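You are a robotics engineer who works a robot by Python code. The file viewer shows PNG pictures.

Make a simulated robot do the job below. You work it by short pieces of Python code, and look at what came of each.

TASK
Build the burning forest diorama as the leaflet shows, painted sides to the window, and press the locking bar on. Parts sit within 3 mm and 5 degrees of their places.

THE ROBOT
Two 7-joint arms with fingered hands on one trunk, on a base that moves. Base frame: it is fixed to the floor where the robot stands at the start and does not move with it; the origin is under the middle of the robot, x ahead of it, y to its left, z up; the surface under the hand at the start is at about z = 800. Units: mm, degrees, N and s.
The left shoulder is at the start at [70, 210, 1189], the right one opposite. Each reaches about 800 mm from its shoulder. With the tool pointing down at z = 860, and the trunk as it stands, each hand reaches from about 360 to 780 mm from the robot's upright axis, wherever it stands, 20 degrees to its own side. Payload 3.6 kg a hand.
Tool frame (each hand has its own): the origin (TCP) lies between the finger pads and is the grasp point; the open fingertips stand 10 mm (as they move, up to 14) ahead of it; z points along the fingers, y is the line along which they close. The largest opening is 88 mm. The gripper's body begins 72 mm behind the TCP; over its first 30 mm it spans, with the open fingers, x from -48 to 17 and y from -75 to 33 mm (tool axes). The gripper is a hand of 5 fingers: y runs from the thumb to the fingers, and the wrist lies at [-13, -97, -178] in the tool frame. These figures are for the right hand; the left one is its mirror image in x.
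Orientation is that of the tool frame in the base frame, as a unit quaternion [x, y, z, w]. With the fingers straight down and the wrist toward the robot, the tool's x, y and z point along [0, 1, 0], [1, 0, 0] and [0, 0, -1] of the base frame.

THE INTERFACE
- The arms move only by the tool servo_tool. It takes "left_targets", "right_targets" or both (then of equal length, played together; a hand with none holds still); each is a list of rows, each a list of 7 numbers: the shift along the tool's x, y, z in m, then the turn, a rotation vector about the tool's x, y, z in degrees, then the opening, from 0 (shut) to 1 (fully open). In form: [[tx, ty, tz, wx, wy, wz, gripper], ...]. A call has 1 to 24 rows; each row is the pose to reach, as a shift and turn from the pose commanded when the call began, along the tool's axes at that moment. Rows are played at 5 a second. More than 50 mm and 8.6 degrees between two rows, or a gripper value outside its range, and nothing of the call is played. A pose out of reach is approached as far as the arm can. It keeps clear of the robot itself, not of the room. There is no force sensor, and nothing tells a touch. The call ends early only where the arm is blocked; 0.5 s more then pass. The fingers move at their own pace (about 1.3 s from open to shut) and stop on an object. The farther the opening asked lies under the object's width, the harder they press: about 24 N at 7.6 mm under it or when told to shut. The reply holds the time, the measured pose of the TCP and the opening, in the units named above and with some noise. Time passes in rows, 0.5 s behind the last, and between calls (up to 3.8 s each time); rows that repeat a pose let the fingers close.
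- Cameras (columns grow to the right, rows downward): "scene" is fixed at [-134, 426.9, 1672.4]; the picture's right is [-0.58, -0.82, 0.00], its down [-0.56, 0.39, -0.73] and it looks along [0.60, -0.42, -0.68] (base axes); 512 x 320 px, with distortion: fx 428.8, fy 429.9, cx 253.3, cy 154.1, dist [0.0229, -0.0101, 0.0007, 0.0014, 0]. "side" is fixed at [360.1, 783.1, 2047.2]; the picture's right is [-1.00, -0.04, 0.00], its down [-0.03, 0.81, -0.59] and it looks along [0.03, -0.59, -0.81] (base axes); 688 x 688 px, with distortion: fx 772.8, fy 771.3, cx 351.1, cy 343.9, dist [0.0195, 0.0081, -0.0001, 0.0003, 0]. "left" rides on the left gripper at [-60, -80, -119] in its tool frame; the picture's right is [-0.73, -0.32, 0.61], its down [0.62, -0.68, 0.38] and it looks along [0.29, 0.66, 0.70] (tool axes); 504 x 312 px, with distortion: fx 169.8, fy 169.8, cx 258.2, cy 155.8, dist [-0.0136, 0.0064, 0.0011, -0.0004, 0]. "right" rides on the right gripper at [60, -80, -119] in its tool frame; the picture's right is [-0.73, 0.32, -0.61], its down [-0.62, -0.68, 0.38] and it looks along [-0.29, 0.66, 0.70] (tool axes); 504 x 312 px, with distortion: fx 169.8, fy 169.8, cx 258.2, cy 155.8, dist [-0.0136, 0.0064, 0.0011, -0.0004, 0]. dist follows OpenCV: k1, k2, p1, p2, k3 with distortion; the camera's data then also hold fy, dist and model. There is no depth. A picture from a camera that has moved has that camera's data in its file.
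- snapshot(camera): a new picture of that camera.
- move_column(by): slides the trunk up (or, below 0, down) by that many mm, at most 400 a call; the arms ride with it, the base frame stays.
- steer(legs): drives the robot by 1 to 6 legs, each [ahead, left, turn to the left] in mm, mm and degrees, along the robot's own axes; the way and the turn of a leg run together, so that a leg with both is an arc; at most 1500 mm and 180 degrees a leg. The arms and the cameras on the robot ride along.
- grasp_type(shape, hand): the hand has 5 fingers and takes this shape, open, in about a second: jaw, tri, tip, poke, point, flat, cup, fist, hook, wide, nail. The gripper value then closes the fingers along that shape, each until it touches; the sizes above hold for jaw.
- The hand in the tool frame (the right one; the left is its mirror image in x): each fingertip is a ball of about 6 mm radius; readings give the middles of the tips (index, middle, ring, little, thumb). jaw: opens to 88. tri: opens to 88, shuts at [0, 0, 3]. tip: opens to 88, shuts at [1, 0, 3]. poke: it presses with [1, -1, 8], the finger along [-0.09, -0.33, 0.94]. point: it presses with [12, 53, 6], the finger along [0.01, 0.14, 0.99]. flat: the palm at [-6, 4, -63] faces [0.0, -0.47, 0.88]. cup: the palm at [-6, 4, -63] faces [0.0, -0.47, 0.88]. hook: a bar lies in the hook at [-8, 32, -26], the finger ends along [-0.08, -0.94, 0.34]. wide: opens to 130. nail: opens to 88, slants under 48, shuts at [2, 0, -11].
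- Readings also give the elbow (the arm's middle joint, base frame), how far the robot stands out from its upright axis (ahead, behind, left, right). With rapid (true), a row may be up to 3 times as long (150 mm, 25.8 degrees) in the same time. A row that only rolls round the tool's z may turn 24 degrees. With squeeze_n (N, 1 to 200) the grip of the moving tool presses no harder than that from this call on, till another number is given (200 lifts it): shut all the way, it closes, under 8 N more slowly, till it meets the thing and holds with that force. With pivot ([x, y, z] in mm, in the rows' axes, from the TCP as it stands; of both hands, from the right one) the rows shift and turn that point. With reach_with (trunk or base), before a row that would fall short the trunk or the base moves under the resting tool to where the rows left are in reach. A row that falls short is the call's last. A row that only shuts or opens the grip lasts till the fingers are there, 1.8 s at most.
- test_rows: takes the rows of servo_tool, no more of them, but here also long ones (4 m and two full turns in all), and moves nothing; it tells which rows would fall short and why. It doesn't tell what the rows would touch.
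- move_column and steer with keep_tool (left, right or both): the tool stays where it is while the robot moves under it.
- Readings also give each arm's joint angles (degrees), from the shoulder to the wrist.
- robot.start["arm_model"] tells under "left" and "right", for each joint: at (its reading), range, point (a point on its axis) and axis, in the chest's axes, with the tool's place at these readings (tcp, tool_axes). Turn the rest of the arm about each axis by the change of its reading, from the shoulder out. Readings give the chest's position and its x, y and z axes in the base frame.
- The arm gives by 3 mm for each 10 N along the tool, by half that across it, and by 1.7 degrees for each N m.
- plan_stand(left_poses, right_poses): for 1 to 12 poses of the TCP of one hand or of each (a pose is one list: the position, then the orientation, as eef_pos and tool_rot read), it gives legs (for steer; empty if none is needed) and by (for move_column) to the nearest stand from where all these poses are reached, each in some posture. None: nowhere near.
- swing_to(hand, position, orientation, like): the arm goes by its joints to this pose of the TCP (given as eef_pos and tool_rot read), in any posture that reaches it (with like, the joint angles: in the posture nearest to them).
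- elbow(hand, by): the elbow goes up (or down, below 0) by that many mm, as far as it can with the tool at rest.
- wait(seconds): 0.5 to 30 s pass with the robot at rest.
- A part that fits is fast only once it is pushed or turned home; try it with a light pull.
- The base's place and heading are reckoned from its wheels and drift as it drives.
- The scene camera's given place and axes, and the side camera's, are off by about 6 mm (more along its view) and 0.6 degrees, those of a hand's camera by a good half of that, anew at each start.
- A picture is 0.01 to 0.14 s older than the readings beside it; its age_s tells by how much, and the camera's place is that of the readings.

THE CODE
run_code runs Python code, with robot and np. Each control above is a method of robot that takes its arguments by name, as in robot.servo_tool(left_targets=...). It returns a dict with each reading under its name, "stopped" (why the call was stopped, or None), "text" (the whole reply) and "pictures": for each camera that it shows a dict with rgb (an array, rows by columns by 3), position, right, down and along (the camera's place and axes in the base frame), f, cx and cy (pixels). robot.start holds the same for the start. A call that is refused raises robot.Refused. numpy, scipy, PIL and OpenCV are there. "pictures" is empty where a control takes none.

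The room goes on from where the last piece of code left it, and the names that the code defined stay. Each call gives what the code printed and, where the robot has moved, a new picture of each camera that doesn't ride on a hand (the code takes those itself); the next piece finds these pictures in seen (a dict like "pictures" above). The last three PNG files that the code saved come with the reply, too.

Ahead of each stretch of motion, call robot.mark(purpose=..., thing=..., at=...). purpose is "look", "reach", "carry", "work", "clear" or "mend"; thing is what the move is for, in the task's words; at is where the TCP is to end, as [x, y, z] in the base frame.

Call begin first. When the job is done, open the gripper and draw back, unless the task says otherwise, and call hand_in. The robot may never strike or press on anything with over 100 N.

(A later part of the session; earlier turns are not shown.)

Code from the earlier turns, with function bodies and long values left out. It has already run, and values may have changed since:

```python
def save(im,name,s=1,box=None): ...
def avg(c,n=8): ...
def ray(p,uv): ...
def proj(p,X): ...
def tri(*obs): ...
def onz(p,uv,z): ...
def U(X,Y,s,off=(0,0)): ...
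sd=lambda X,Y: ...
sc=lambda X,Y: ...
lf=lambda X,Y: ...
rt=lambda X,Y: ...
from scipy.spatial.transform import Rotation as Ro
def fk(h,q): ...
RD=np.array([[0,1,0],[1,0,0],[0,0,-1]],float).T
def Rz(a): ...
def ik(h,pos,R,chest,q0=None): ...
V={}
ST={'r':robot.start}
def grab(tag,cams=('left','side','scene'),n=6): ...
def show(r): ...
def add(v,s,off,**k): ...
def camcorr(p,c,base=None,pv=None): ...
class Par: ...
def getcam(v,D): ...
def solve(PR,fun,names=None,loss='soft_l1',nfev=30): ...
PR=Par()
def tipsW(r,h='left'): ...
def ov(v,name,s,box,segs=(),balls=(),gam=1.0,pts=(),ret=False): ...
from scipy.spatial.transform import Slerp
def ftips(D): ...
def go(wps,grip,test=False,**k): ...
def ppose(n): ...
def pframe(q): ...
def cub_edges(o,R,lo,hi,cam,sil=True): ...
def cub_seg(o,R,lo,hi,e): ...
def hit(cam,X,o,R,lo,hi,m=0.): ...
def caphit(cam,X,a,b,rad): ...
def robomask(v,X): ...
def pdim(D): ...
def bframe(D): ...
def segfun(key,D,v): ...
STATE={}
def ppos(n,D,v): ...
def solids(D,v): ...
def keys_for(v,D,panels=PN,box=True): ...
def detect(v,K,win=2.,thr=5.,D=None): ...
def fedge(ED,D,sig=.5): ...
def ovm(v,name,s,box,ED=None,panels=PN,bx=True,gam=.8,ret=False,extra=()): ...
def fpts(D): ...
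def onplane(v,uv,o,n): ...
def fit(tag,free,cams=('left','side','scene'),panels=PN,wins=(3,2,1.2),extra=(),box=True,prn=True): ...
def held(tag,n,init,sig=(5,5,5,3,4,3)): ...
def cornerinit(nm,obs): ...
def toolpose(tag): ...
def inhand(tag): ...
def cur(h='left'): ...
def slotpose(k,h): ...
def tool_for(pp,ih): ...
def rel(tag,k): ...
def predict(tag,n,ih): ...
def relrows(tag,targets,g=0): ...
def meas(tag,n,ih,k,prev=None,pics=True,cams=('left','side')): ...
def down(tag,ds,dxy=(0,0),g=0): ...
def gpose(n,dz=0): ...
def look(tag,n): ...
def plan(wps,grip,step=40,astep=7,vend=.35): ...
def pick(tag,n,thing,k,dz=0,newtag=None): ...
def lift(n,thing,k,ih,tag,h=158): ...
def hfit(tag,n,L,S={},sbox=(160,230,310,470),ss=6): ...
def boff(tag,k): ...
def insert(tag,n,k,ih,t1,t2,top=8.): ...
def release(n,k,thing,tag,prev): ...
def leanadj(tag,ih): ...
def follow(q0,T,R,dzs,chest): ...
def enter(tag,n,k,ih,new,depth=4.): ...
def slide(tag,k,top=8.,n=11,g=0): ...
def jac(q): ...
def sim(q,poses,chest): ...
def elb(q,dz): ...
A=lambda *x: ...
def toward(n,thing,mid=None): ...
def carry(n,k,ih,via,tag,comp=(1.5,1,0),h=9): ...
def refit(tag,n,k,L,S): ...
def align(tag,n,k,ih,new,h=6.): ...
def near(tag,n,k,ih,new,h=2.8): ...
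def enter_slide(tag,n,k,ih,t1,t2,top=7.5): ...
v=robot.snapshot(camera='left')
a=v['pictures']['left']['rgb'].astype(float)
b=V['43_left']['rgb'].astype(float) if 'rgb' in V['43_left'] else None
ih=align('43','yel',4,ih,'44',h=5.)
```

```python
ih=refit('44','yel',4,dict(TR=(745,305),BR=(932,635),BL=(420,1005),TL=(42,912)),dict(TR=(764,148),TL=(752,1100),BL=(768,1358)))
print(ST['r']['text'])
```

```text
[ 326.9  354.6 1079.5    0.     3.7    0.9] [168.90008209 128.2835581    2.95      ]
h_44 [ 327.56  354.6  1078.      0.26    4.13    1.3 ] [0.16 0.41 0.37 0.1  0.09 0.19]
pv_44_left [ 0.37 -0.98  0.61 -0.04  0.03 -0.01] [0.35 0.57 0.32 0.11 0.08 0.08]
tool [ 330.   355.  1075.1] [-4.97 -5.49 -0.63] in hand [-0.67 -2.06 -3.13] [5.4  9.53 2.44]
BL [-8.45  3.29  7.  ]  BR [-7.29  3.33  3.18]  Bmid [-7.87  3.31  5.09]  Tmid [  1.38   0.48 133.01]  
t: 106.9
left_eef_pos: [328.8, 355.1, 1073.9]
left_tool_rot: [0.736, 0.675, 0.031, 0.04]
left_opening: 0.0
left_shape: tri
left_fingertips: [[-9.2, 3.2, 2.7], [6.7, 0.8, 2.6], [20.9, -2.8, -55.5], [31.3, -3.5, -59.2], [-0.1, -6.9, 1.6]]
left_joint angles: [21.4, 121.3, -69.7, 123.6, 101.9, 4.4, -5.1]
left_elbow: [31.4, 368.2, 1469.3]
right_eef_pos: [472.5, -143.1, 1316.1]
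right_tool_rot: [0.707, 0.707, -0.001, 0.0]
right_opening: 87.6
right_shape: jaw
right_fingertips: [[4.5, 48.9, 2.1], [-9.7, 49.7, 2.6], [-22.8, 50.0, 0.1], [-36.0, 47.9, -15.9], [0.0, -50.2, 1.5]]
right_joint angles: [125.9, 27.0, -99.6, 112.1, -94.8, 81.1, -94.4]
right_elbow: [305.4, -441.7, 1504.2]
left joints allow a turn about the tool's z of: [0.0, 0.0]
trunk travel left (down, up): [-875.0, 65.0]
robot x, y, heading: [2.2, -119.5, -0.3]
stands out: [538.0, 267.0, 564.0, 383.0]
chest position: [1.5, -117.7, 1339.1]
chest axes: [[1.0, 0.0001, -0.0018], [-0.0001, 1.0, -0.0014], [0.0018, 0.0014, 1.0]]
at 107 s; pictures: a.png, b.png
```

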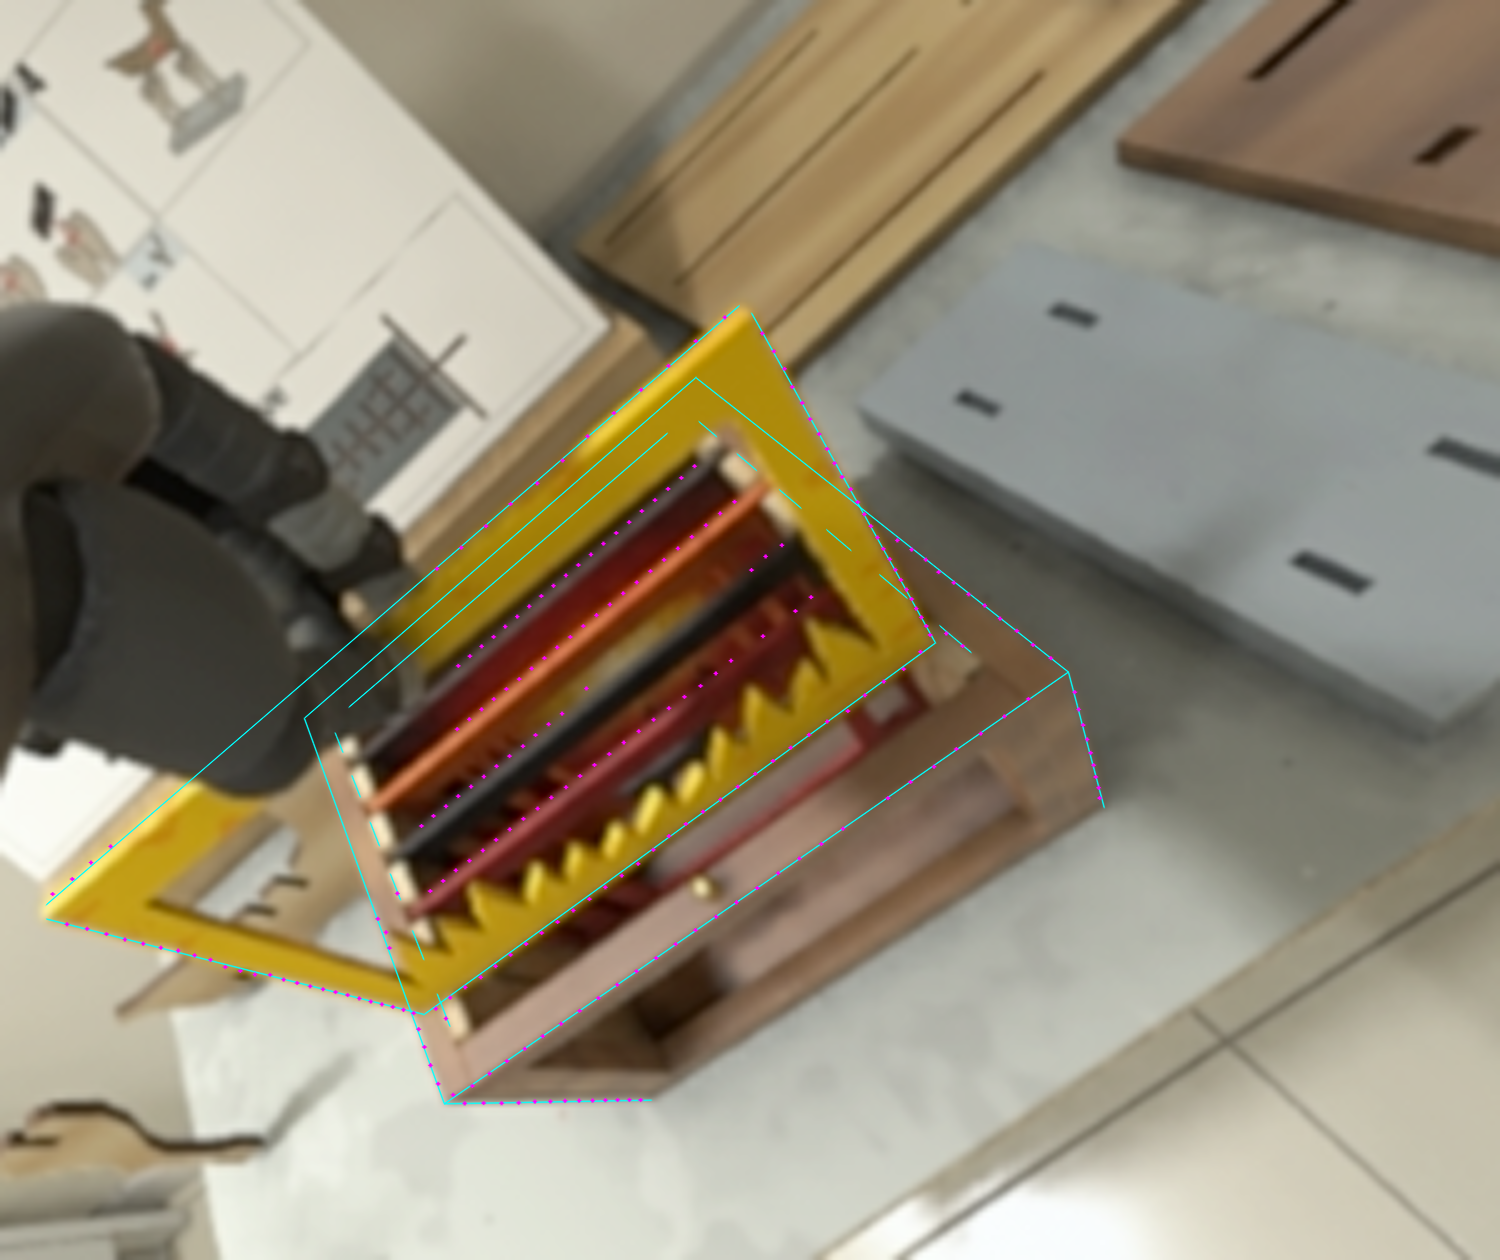

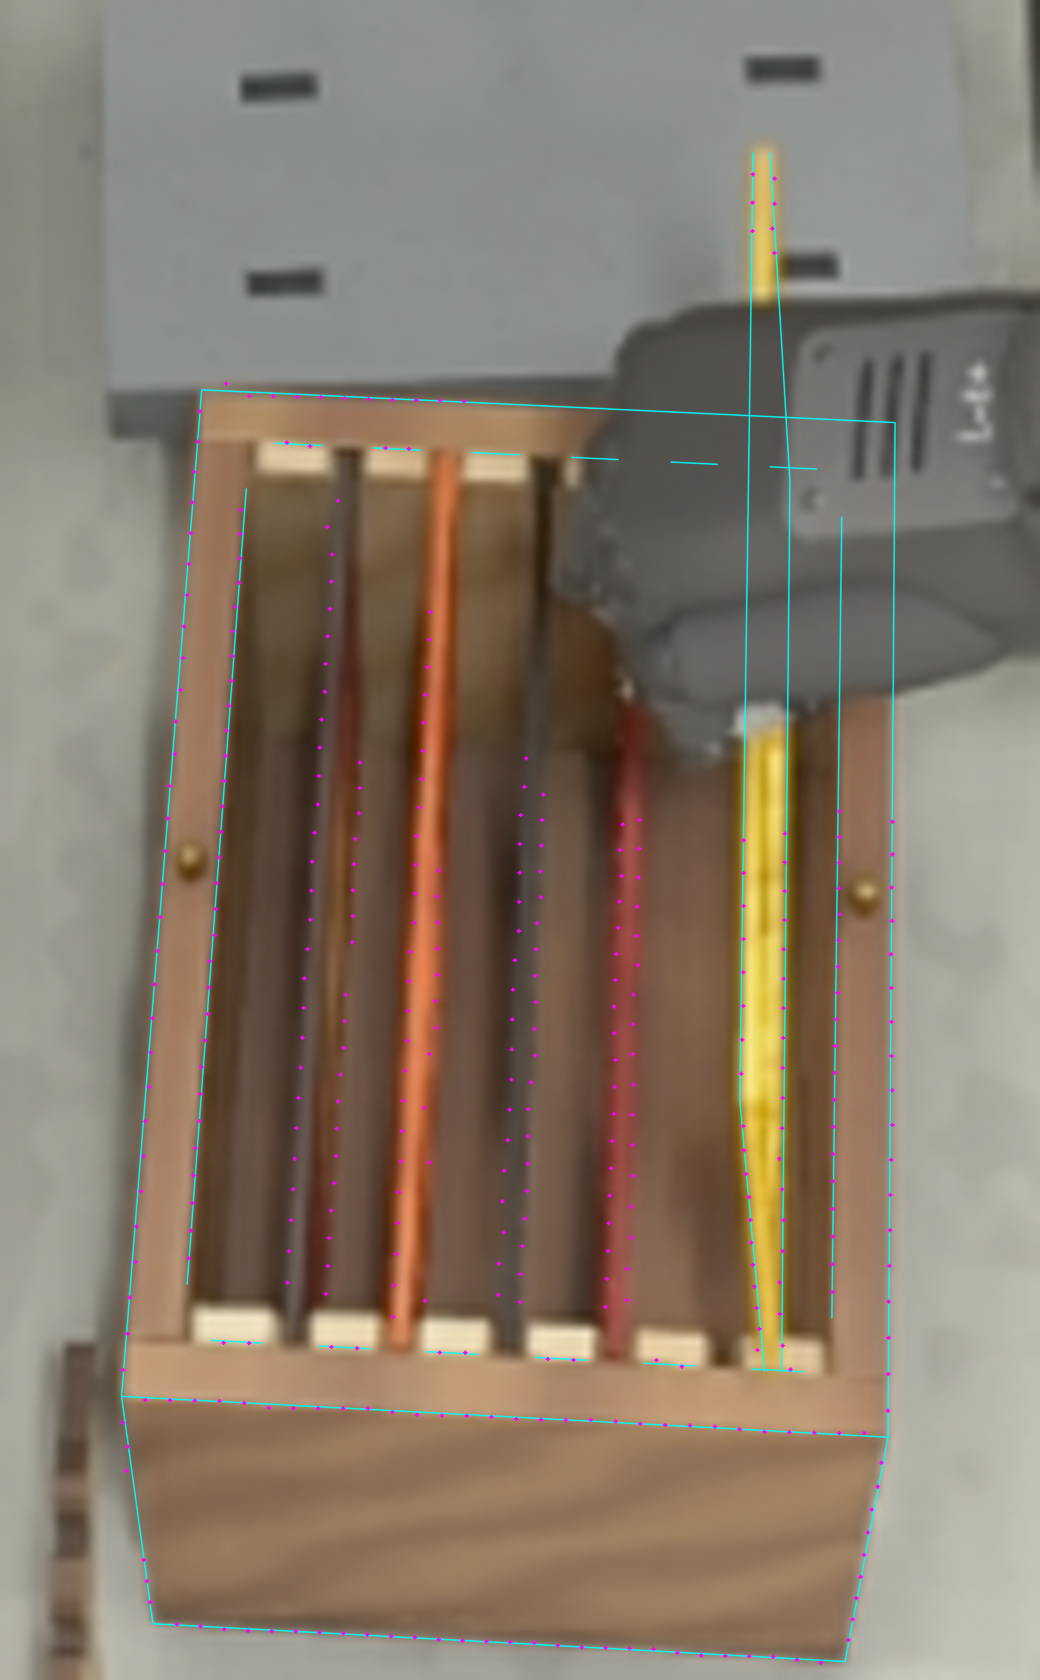

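```python
ps=[robot.snapshot(camera='left')['pictures']['left'] for i in range(12)]
print([p['age_s'] for p in ps])
ref=V['44_left']['rgb'].astype(float)
for p in ps:
    d=np.abs(p['rgb'].astype(float)-ref).max(2);print(p['age_s'],(d>30).sum(),end=' | ')
from PIL import Image
ps.sort(key=lambda p:p['age_s'])
ims=[Image.fromarray(p['rgb'][110:280,190:400]).resize((840,680),Image.BICUBIC) for p in (ps[0],ps[-1])]
W=Image.new('RGB',(1680,680));W.paste(ims[0],(0,0));W.paste(ims[1],(840,0));W.save('a.png')
```

```text
[0.031, 0.031, 0.031, 0.031, 0.031, 0.031, 0.031, 0.031, 0.031, 0.031, 0.031, 0.031]
0.031 0 | 0.031 0 | 0.031 0 | 0.031 0 | 0.031 0 | 0.031 0 | 0.031 0 | 0.031 0 | 0.031 0 | 0.031 0 | 0.031 0 | 0.031 0 |
at 107 s; pictures: a.png
```

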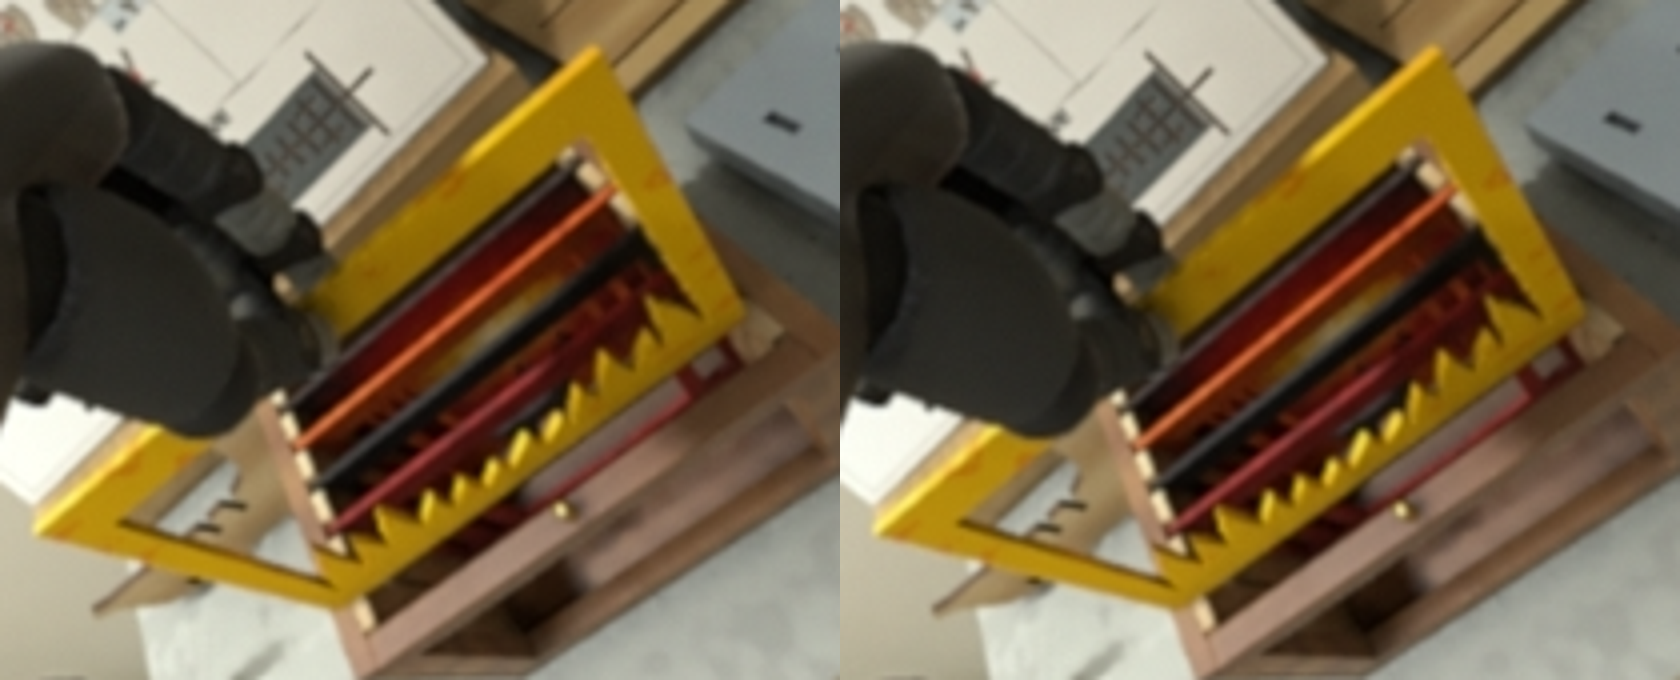

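```python
a,Q=ih
Qm=RD.T@Ro.from_euler('ZYX',[5.2,7.8,1.8],degrees=True).as_matrix()
T,R=toolpose('44');Tt,Rt=tool_for(slotpose(4,6.),(a,Qm));S=Slerp([0,1],Ro.from_matrix([R,Rt]))
print(Tt-T,np.degrees(Ro.from_matrix(Rt@R.T).as_rotvec()))
r=robot.servo_tool(left_targets=relrows('44',[(T+(Tt-T)*t,S(t).as_matrix()) for t in (.35,.7,.92,1)]),squeeze_n=10);show(r);print(r['left_fingertips'])
ih=meas('45','yel',(a,Qm),4,'44')
```

```text
[-1.25777153 -0.51899051  1.37368104] [-0.68220842 -2.39193537 -0.30899724]
t 108.3 stop None pos [327.8, 354.8, 1075.9] rot [0.737, 0.672, 0.042, 0.058] open 1.3 q [26.0, 121.2, -73.8, 123.8, 89.2, 5.6, 5.5] elbow [18.8, 372.3, 1465.0] chest [2.2, -117.1, 1338.8]
[[-7.3, 4.1, 2.8], [6.7, 0.8, 2.6], [20.9, -2.8, -55.5], [31.3, -3.5, -59.2], [0.3, -8.0, 2.0]]
h_45 [ 327.54  353.89 1079.79   -0.51    0.65   -0.04] [0.24 0.49 0.41 0.14 0.13 0.23]
pv_45_left [ 0.86 -0.53  0.82  0.12  0.02 -0.03] [0.36 0.58 0.31 0.11 0.07 0.08]
tool [ 328.7  354.2 1077.5] [-5.29 -7.93 -0.83] in hand [-0.44 -0.79 -2.42] [4.95 8.49 1.47]
BL [ 0.33 -0.32  6.47]  BR [-0.52 -0.31  6.58]  Bmid [-0.1  -0.31  6.52]  Tmid [  1.36  -0.24 134.8 ]
at 108 s; pictures: scene, side, a.png, b.png
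```

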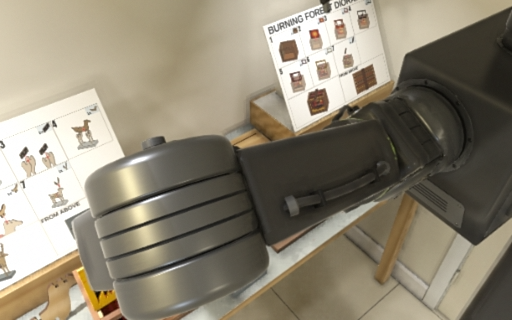

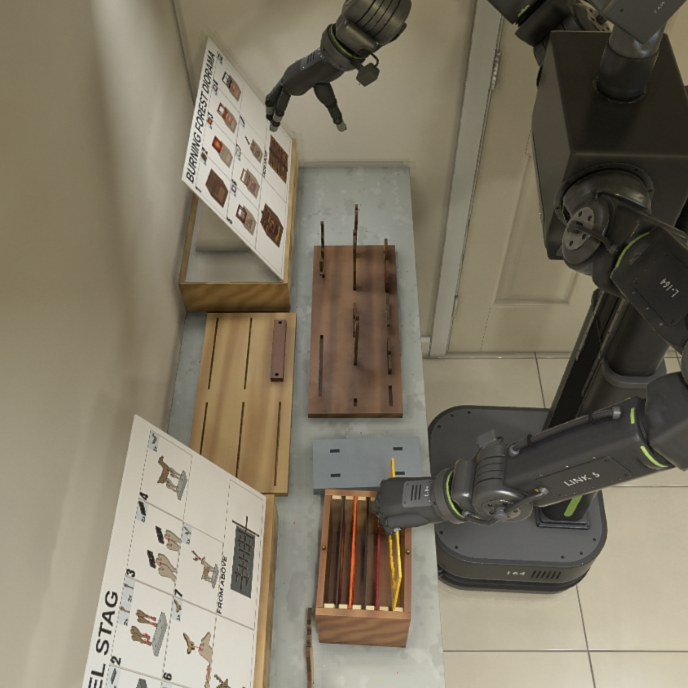

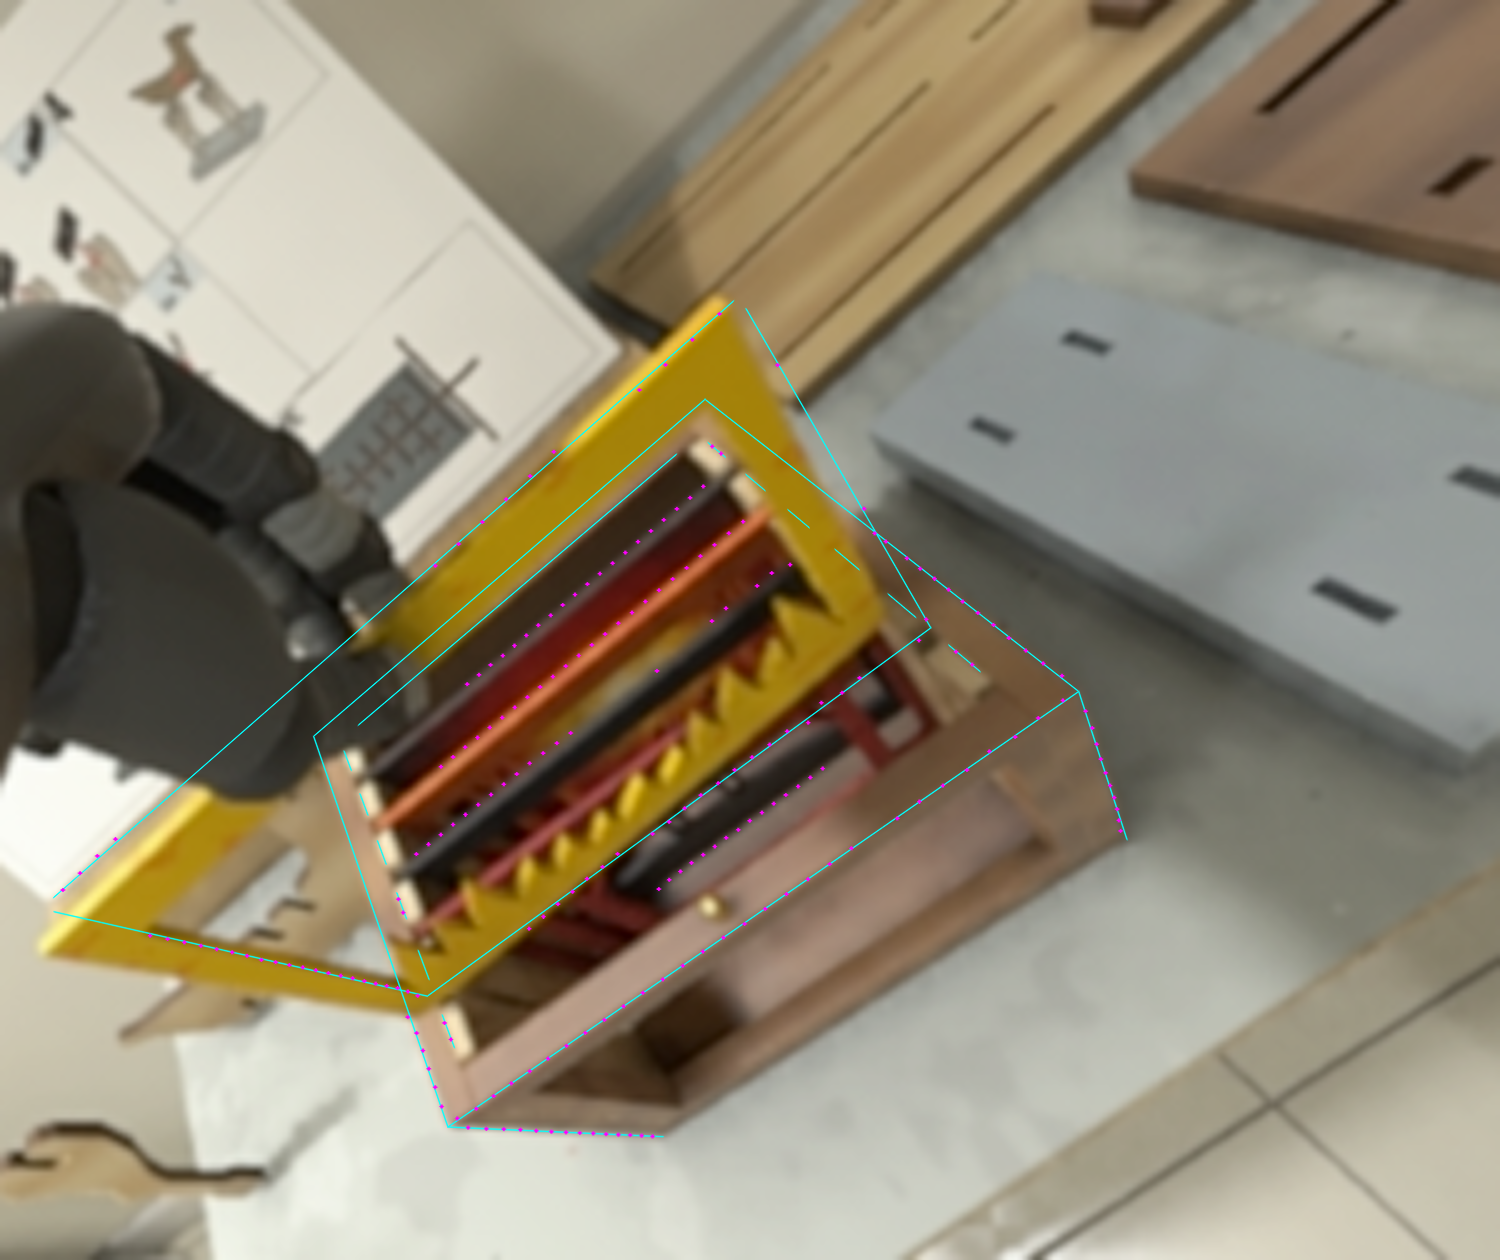

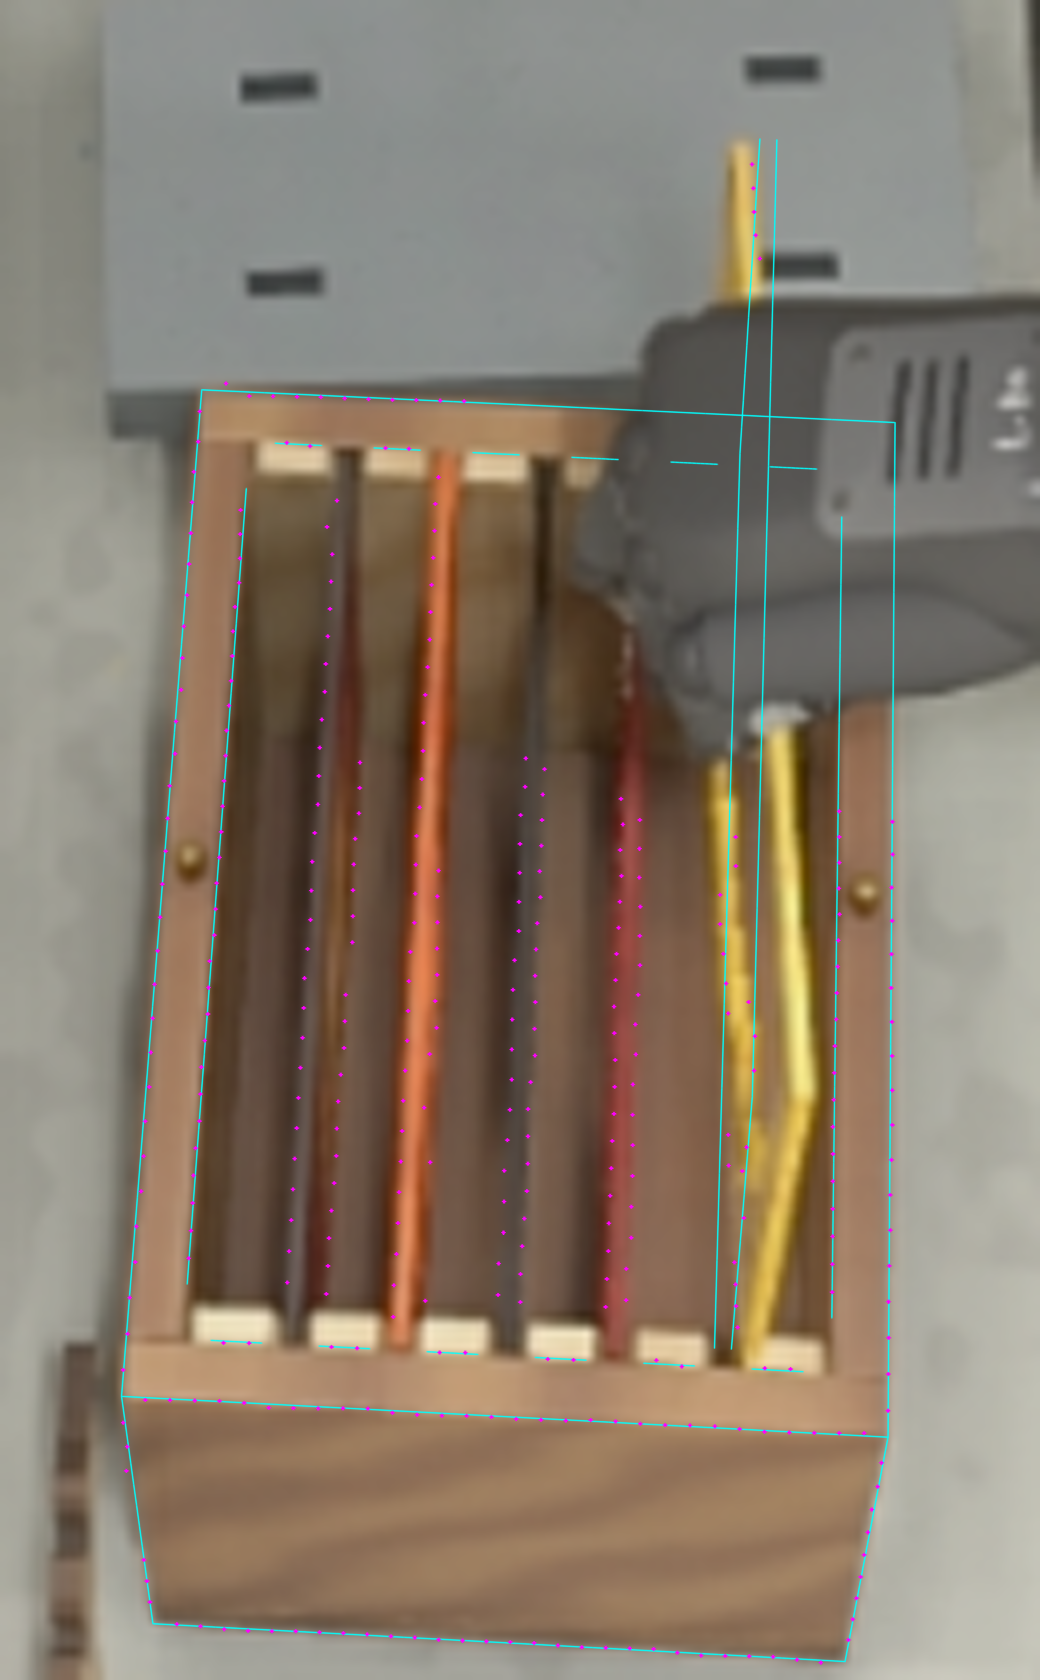

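```python
ih=refit('45','yel',4,dict(TR=(723,297),BR=(885,610),BL=(420,1010),TL=(40,948)),dict(TR=(741,143),TL=(803,1100),BL=(752,1362)))
```

```text
[ 325.   354.3 1080.9    4.1   -1.5    1.1] [168.90430486 128.31245468   2.95      ]
h_45 [ 324.91  354.69 1080.77    3.97   -1.28    1.27] [0.17 0.41 0.33 0.11 0.09 0.19]
pv_45_left [ 0.14 -0.38  0.87  0.08 -0.12 -0.  ] [0.32 0.56 0.3  0.11 0.06 0.08]
tool [ 328.2  354.3 1077.8] [-5.26 -8.08 -0.86] in hand [ 0.02 -2.89 -3.43] [9.39 6.56 3.43]
BL [-4.83  3.35  9.41]  BR [7.59 3.85 5.65]  Bmid [1.38 3.6  7.53]  Tmid [ -1.27   0.55 135.78]
at 108 s; pictures: a.png, b.png
```

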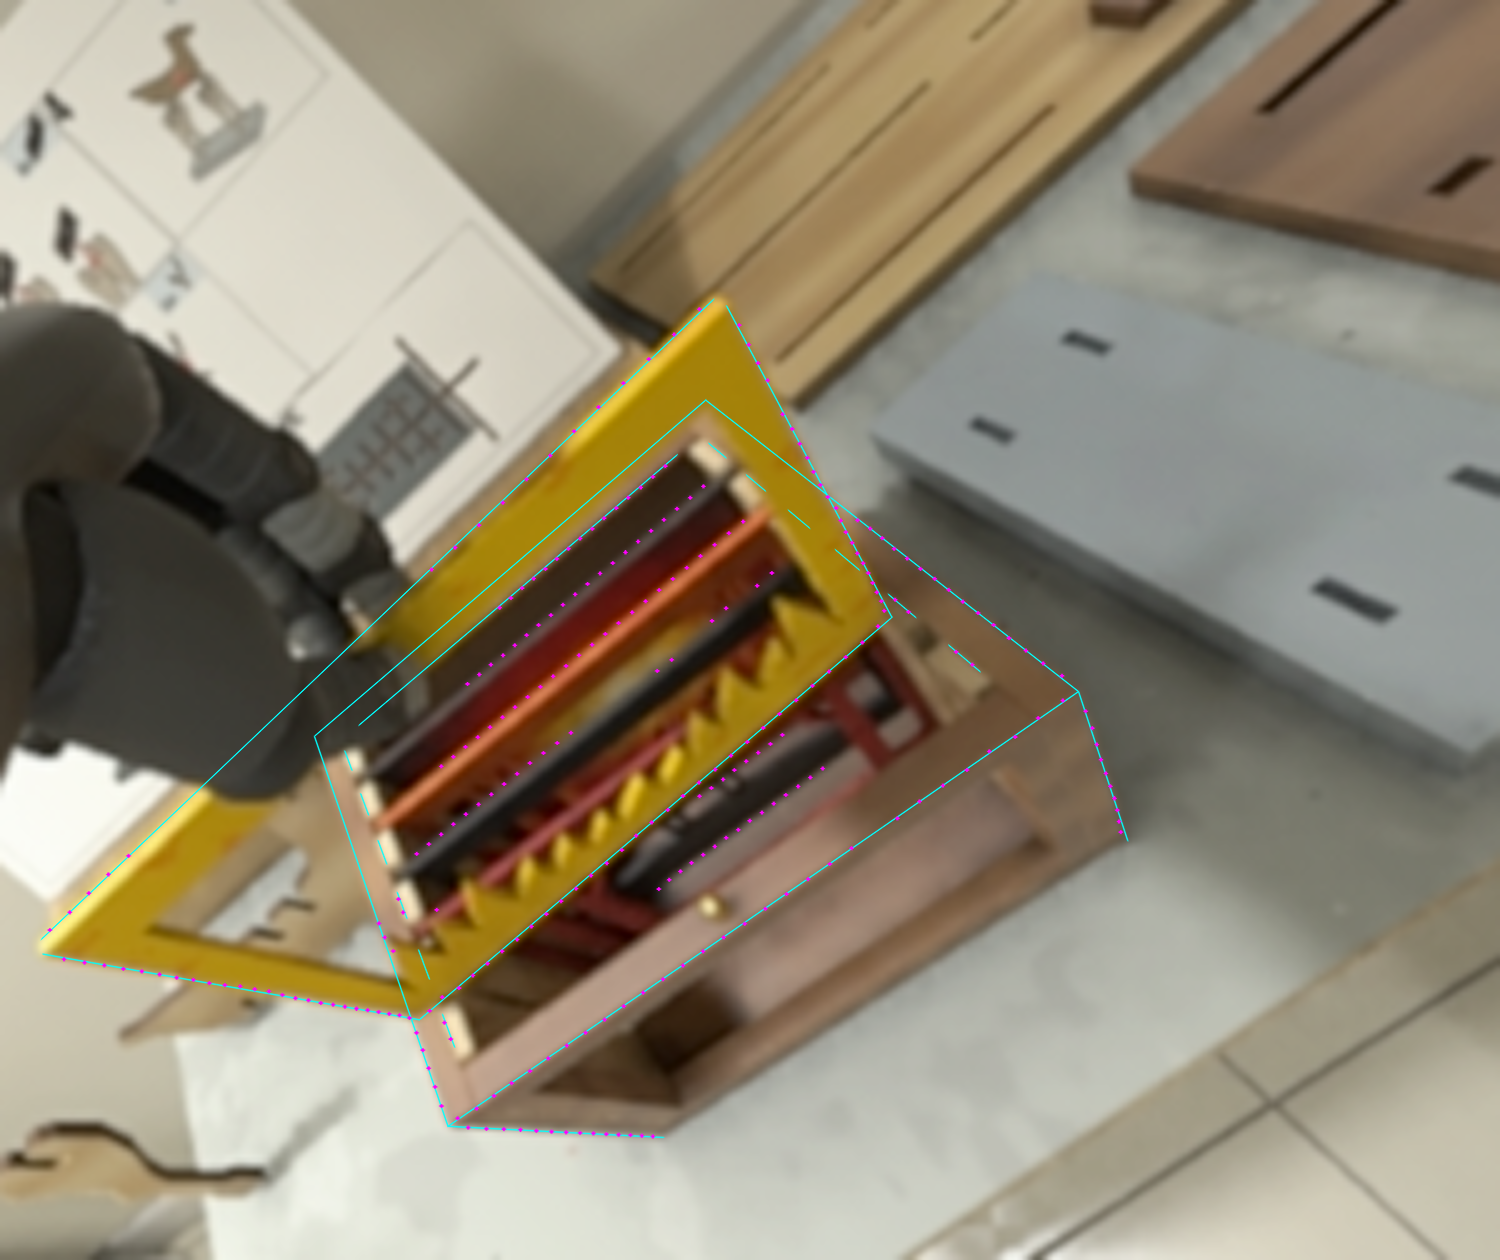

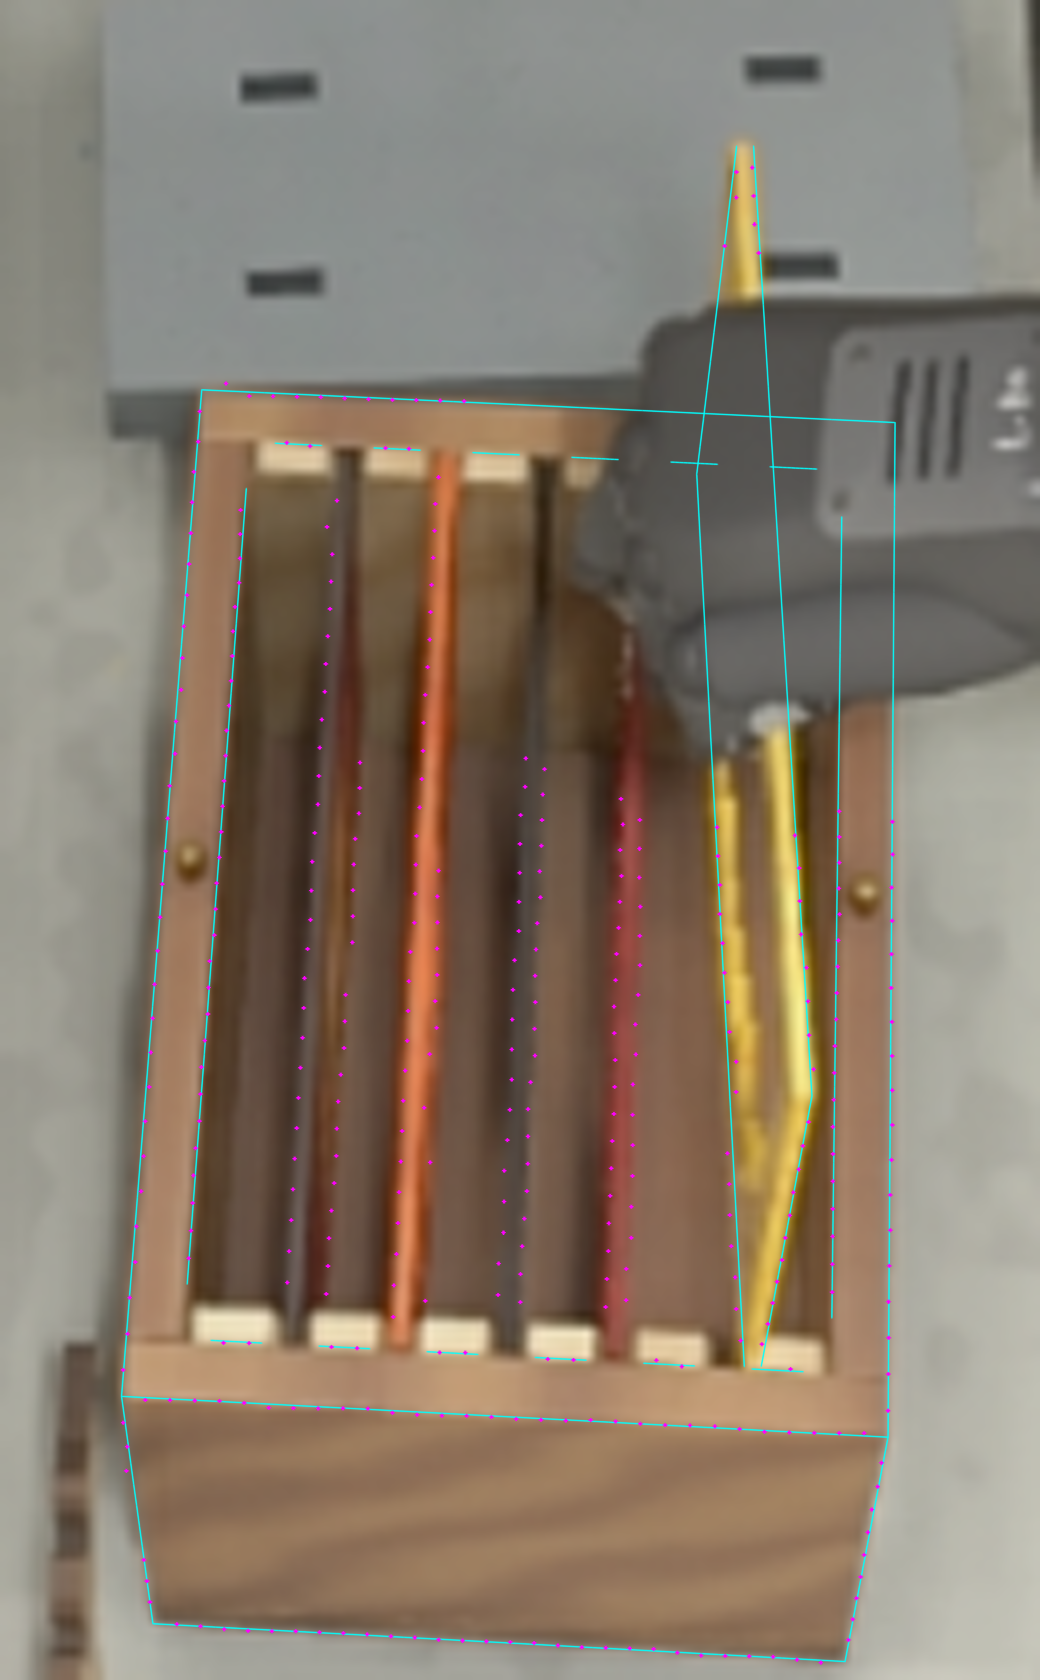

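```python
ih=align('45','yel',4,ih,'46',h=5.)
```

```text
t 109.6 stop None pos [329.4, 353.1, 1073.6] rot [0.761, 0.645, 0.023, 0.062] open 2.0 q [9.9, 123.5, -64.8, 120.7, 67.9, 14.8, 29.6] elbow [54.3, 361.4, 1489.0] chest [2.2, -117.1, 1337.4]
[[-7.3, 4.1, 2.8], [9.0, 1.1, 3.2], [20.9, -2.8, -55.5], [31.3, -3.5, -59.2], [0.7, -7.9, 2.0]]
h_46 [ 326.33  354.46 1078.39    0.08   -0.07    0.5 ] [0.15 0.43 0.34 0.1  0.09 0.19]
pv_46_left [-0.01 -0.33  0.33  0.1   0.07 -0.04] [0.31 0.59 0.29 0.11 0.06 0.08]
tool [ 329.3  353.7 1075.3] [-9.26 -6.9  -2.52] in hand [ 0.11 -2.71 -3.41] [9.68 6.32 4.13]
BL [-0.15  1.44  5.82]  BR [0.74 1.45 4.35]  Bmid [0.3  1.45 5.09]  Tmid [  0.15   0.33 133.4 ]
at 110 s; pictures: scene, side, a.png, b.png
```

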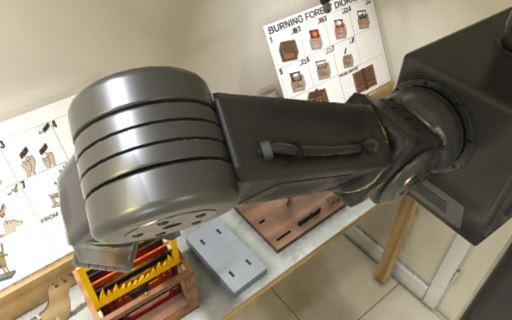

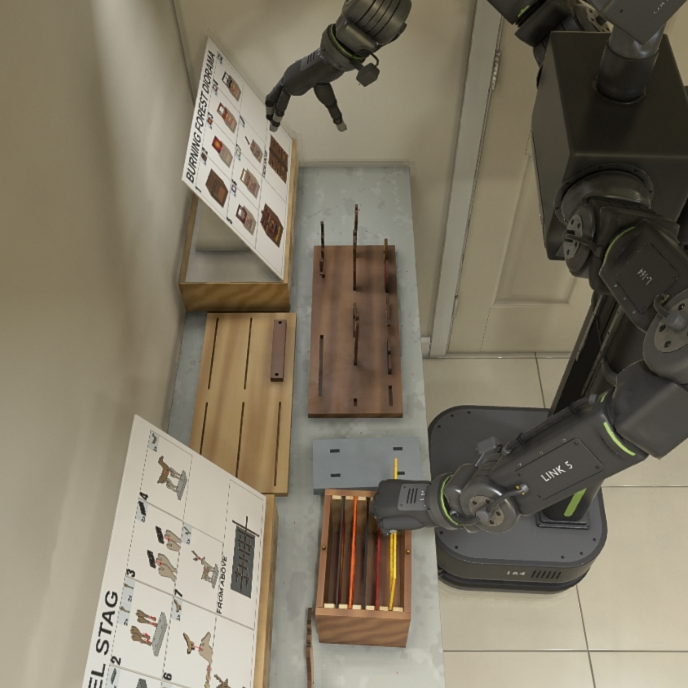

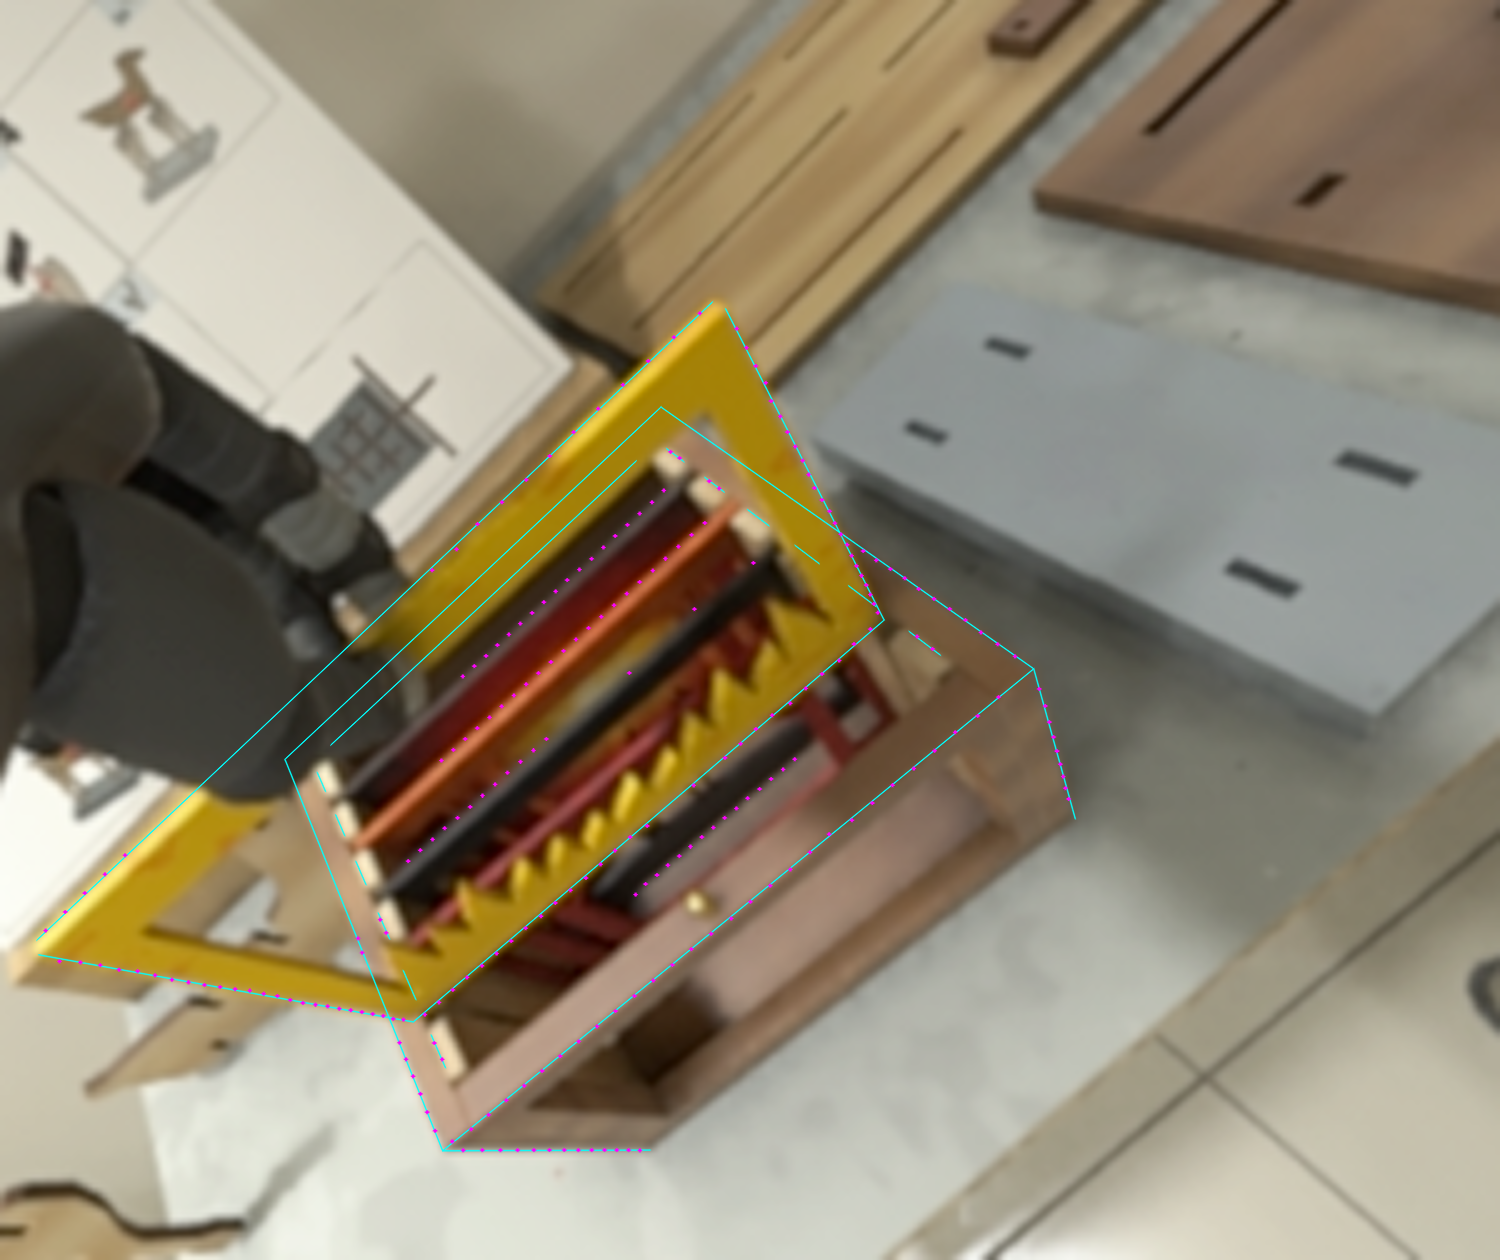

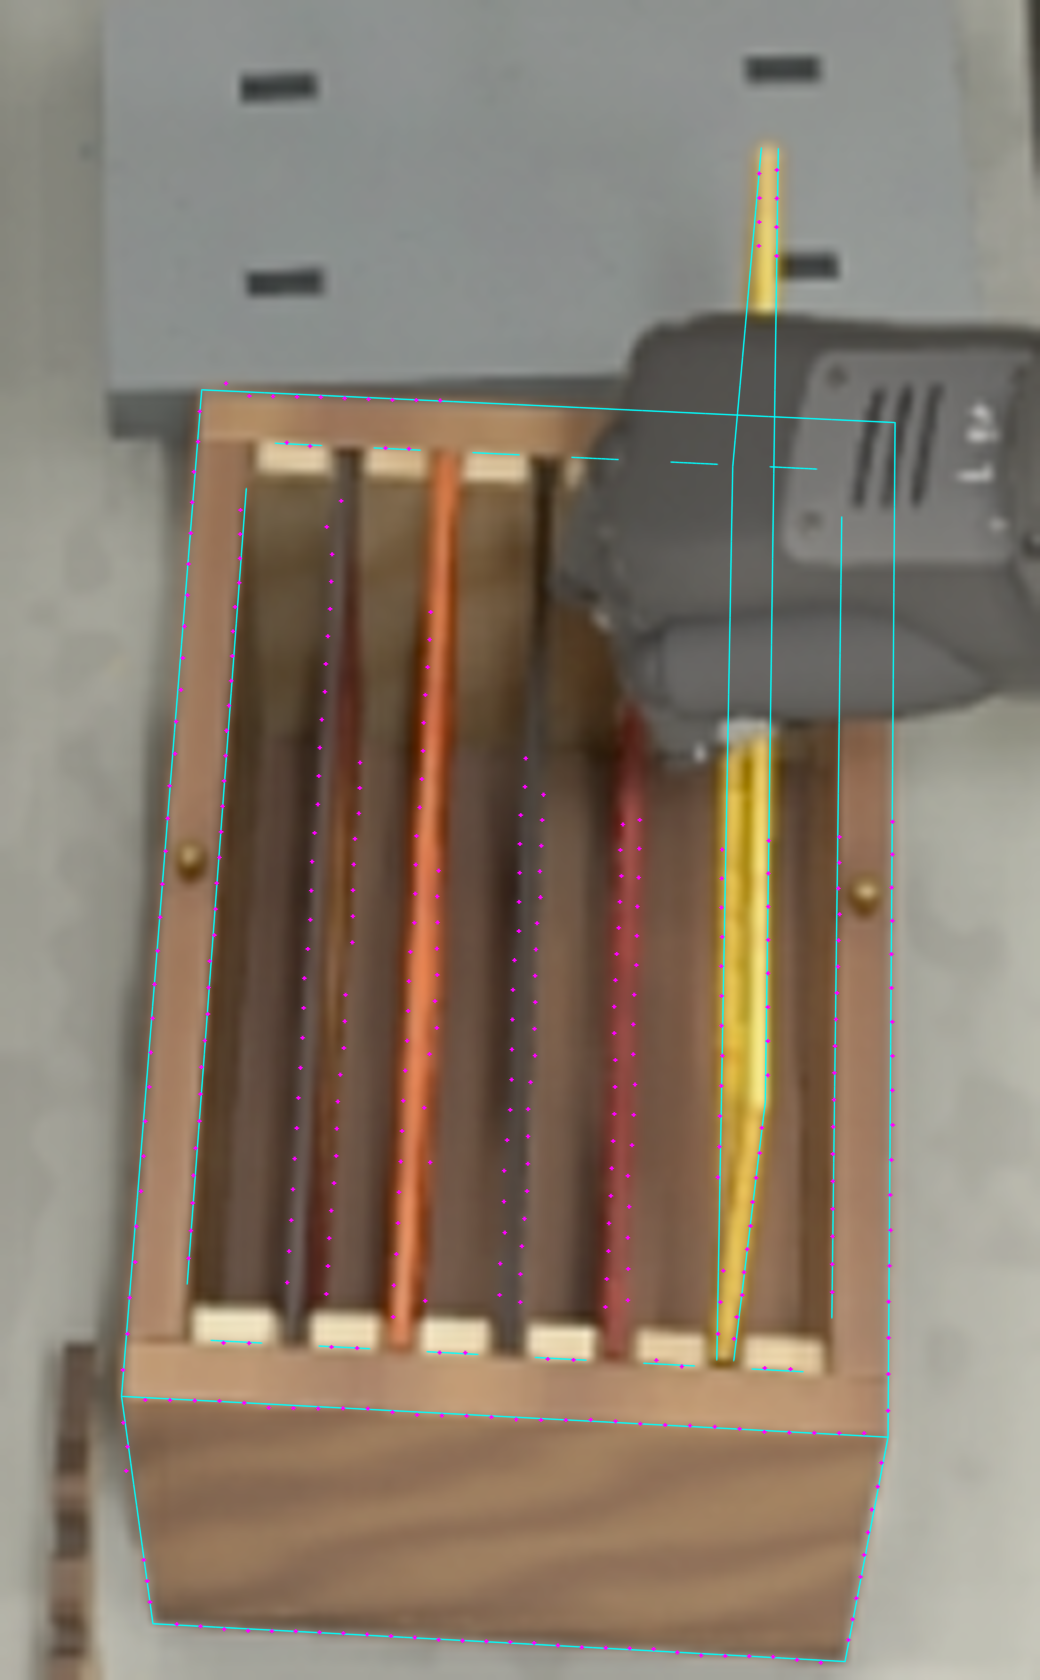

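```python
ih=near('46','yel',4,ih,'47',h=2.8)
```

```text
t 110.3 stop None pos [328.7, 353.6, 1072.7] rot [0.761, 0.646, 0.023, 0.06] open 2.0 q [10.6, 122.9, -65.3, 120.8, 68.4, 14.2, 28.6] elbow [54.6, 364.3, 1480.7] chest [2.1, -117.1, 1337.4]
[[-7.3, 4.1, 2.8], [9.0, 1.1, 3.2], [20.9, -2.8, -55.5], [31.3, -3.5, -59.2], [0.7, -7.9, 2.0]]
h_47 [ 325.93  353.86 1075.95   -0.03    0.      0.42] [0.15 0.42 0.33 0.1  0.09 0.19]
pv_47_left [-0.29 -0.28  0.59  0.15  0.07 -0.13] [0.31 0.59 0.29 0.11 0.06 0.08]
tool [ 329.1  352.9 1072.7] [-9.26 -6.83 -2.52] in hand [ 0.29 -2.9  -3.64] [9.58 6.33 4.02]
BL [-0.54  0.68  3.27]  BR [0.03 0.68 2.02]  Bmid [-0.25  0.68  2.64]  Tmid [ -0.24  -0.27 130.95]
at 110 s; pictures: scene, side, a.png, b.png
```

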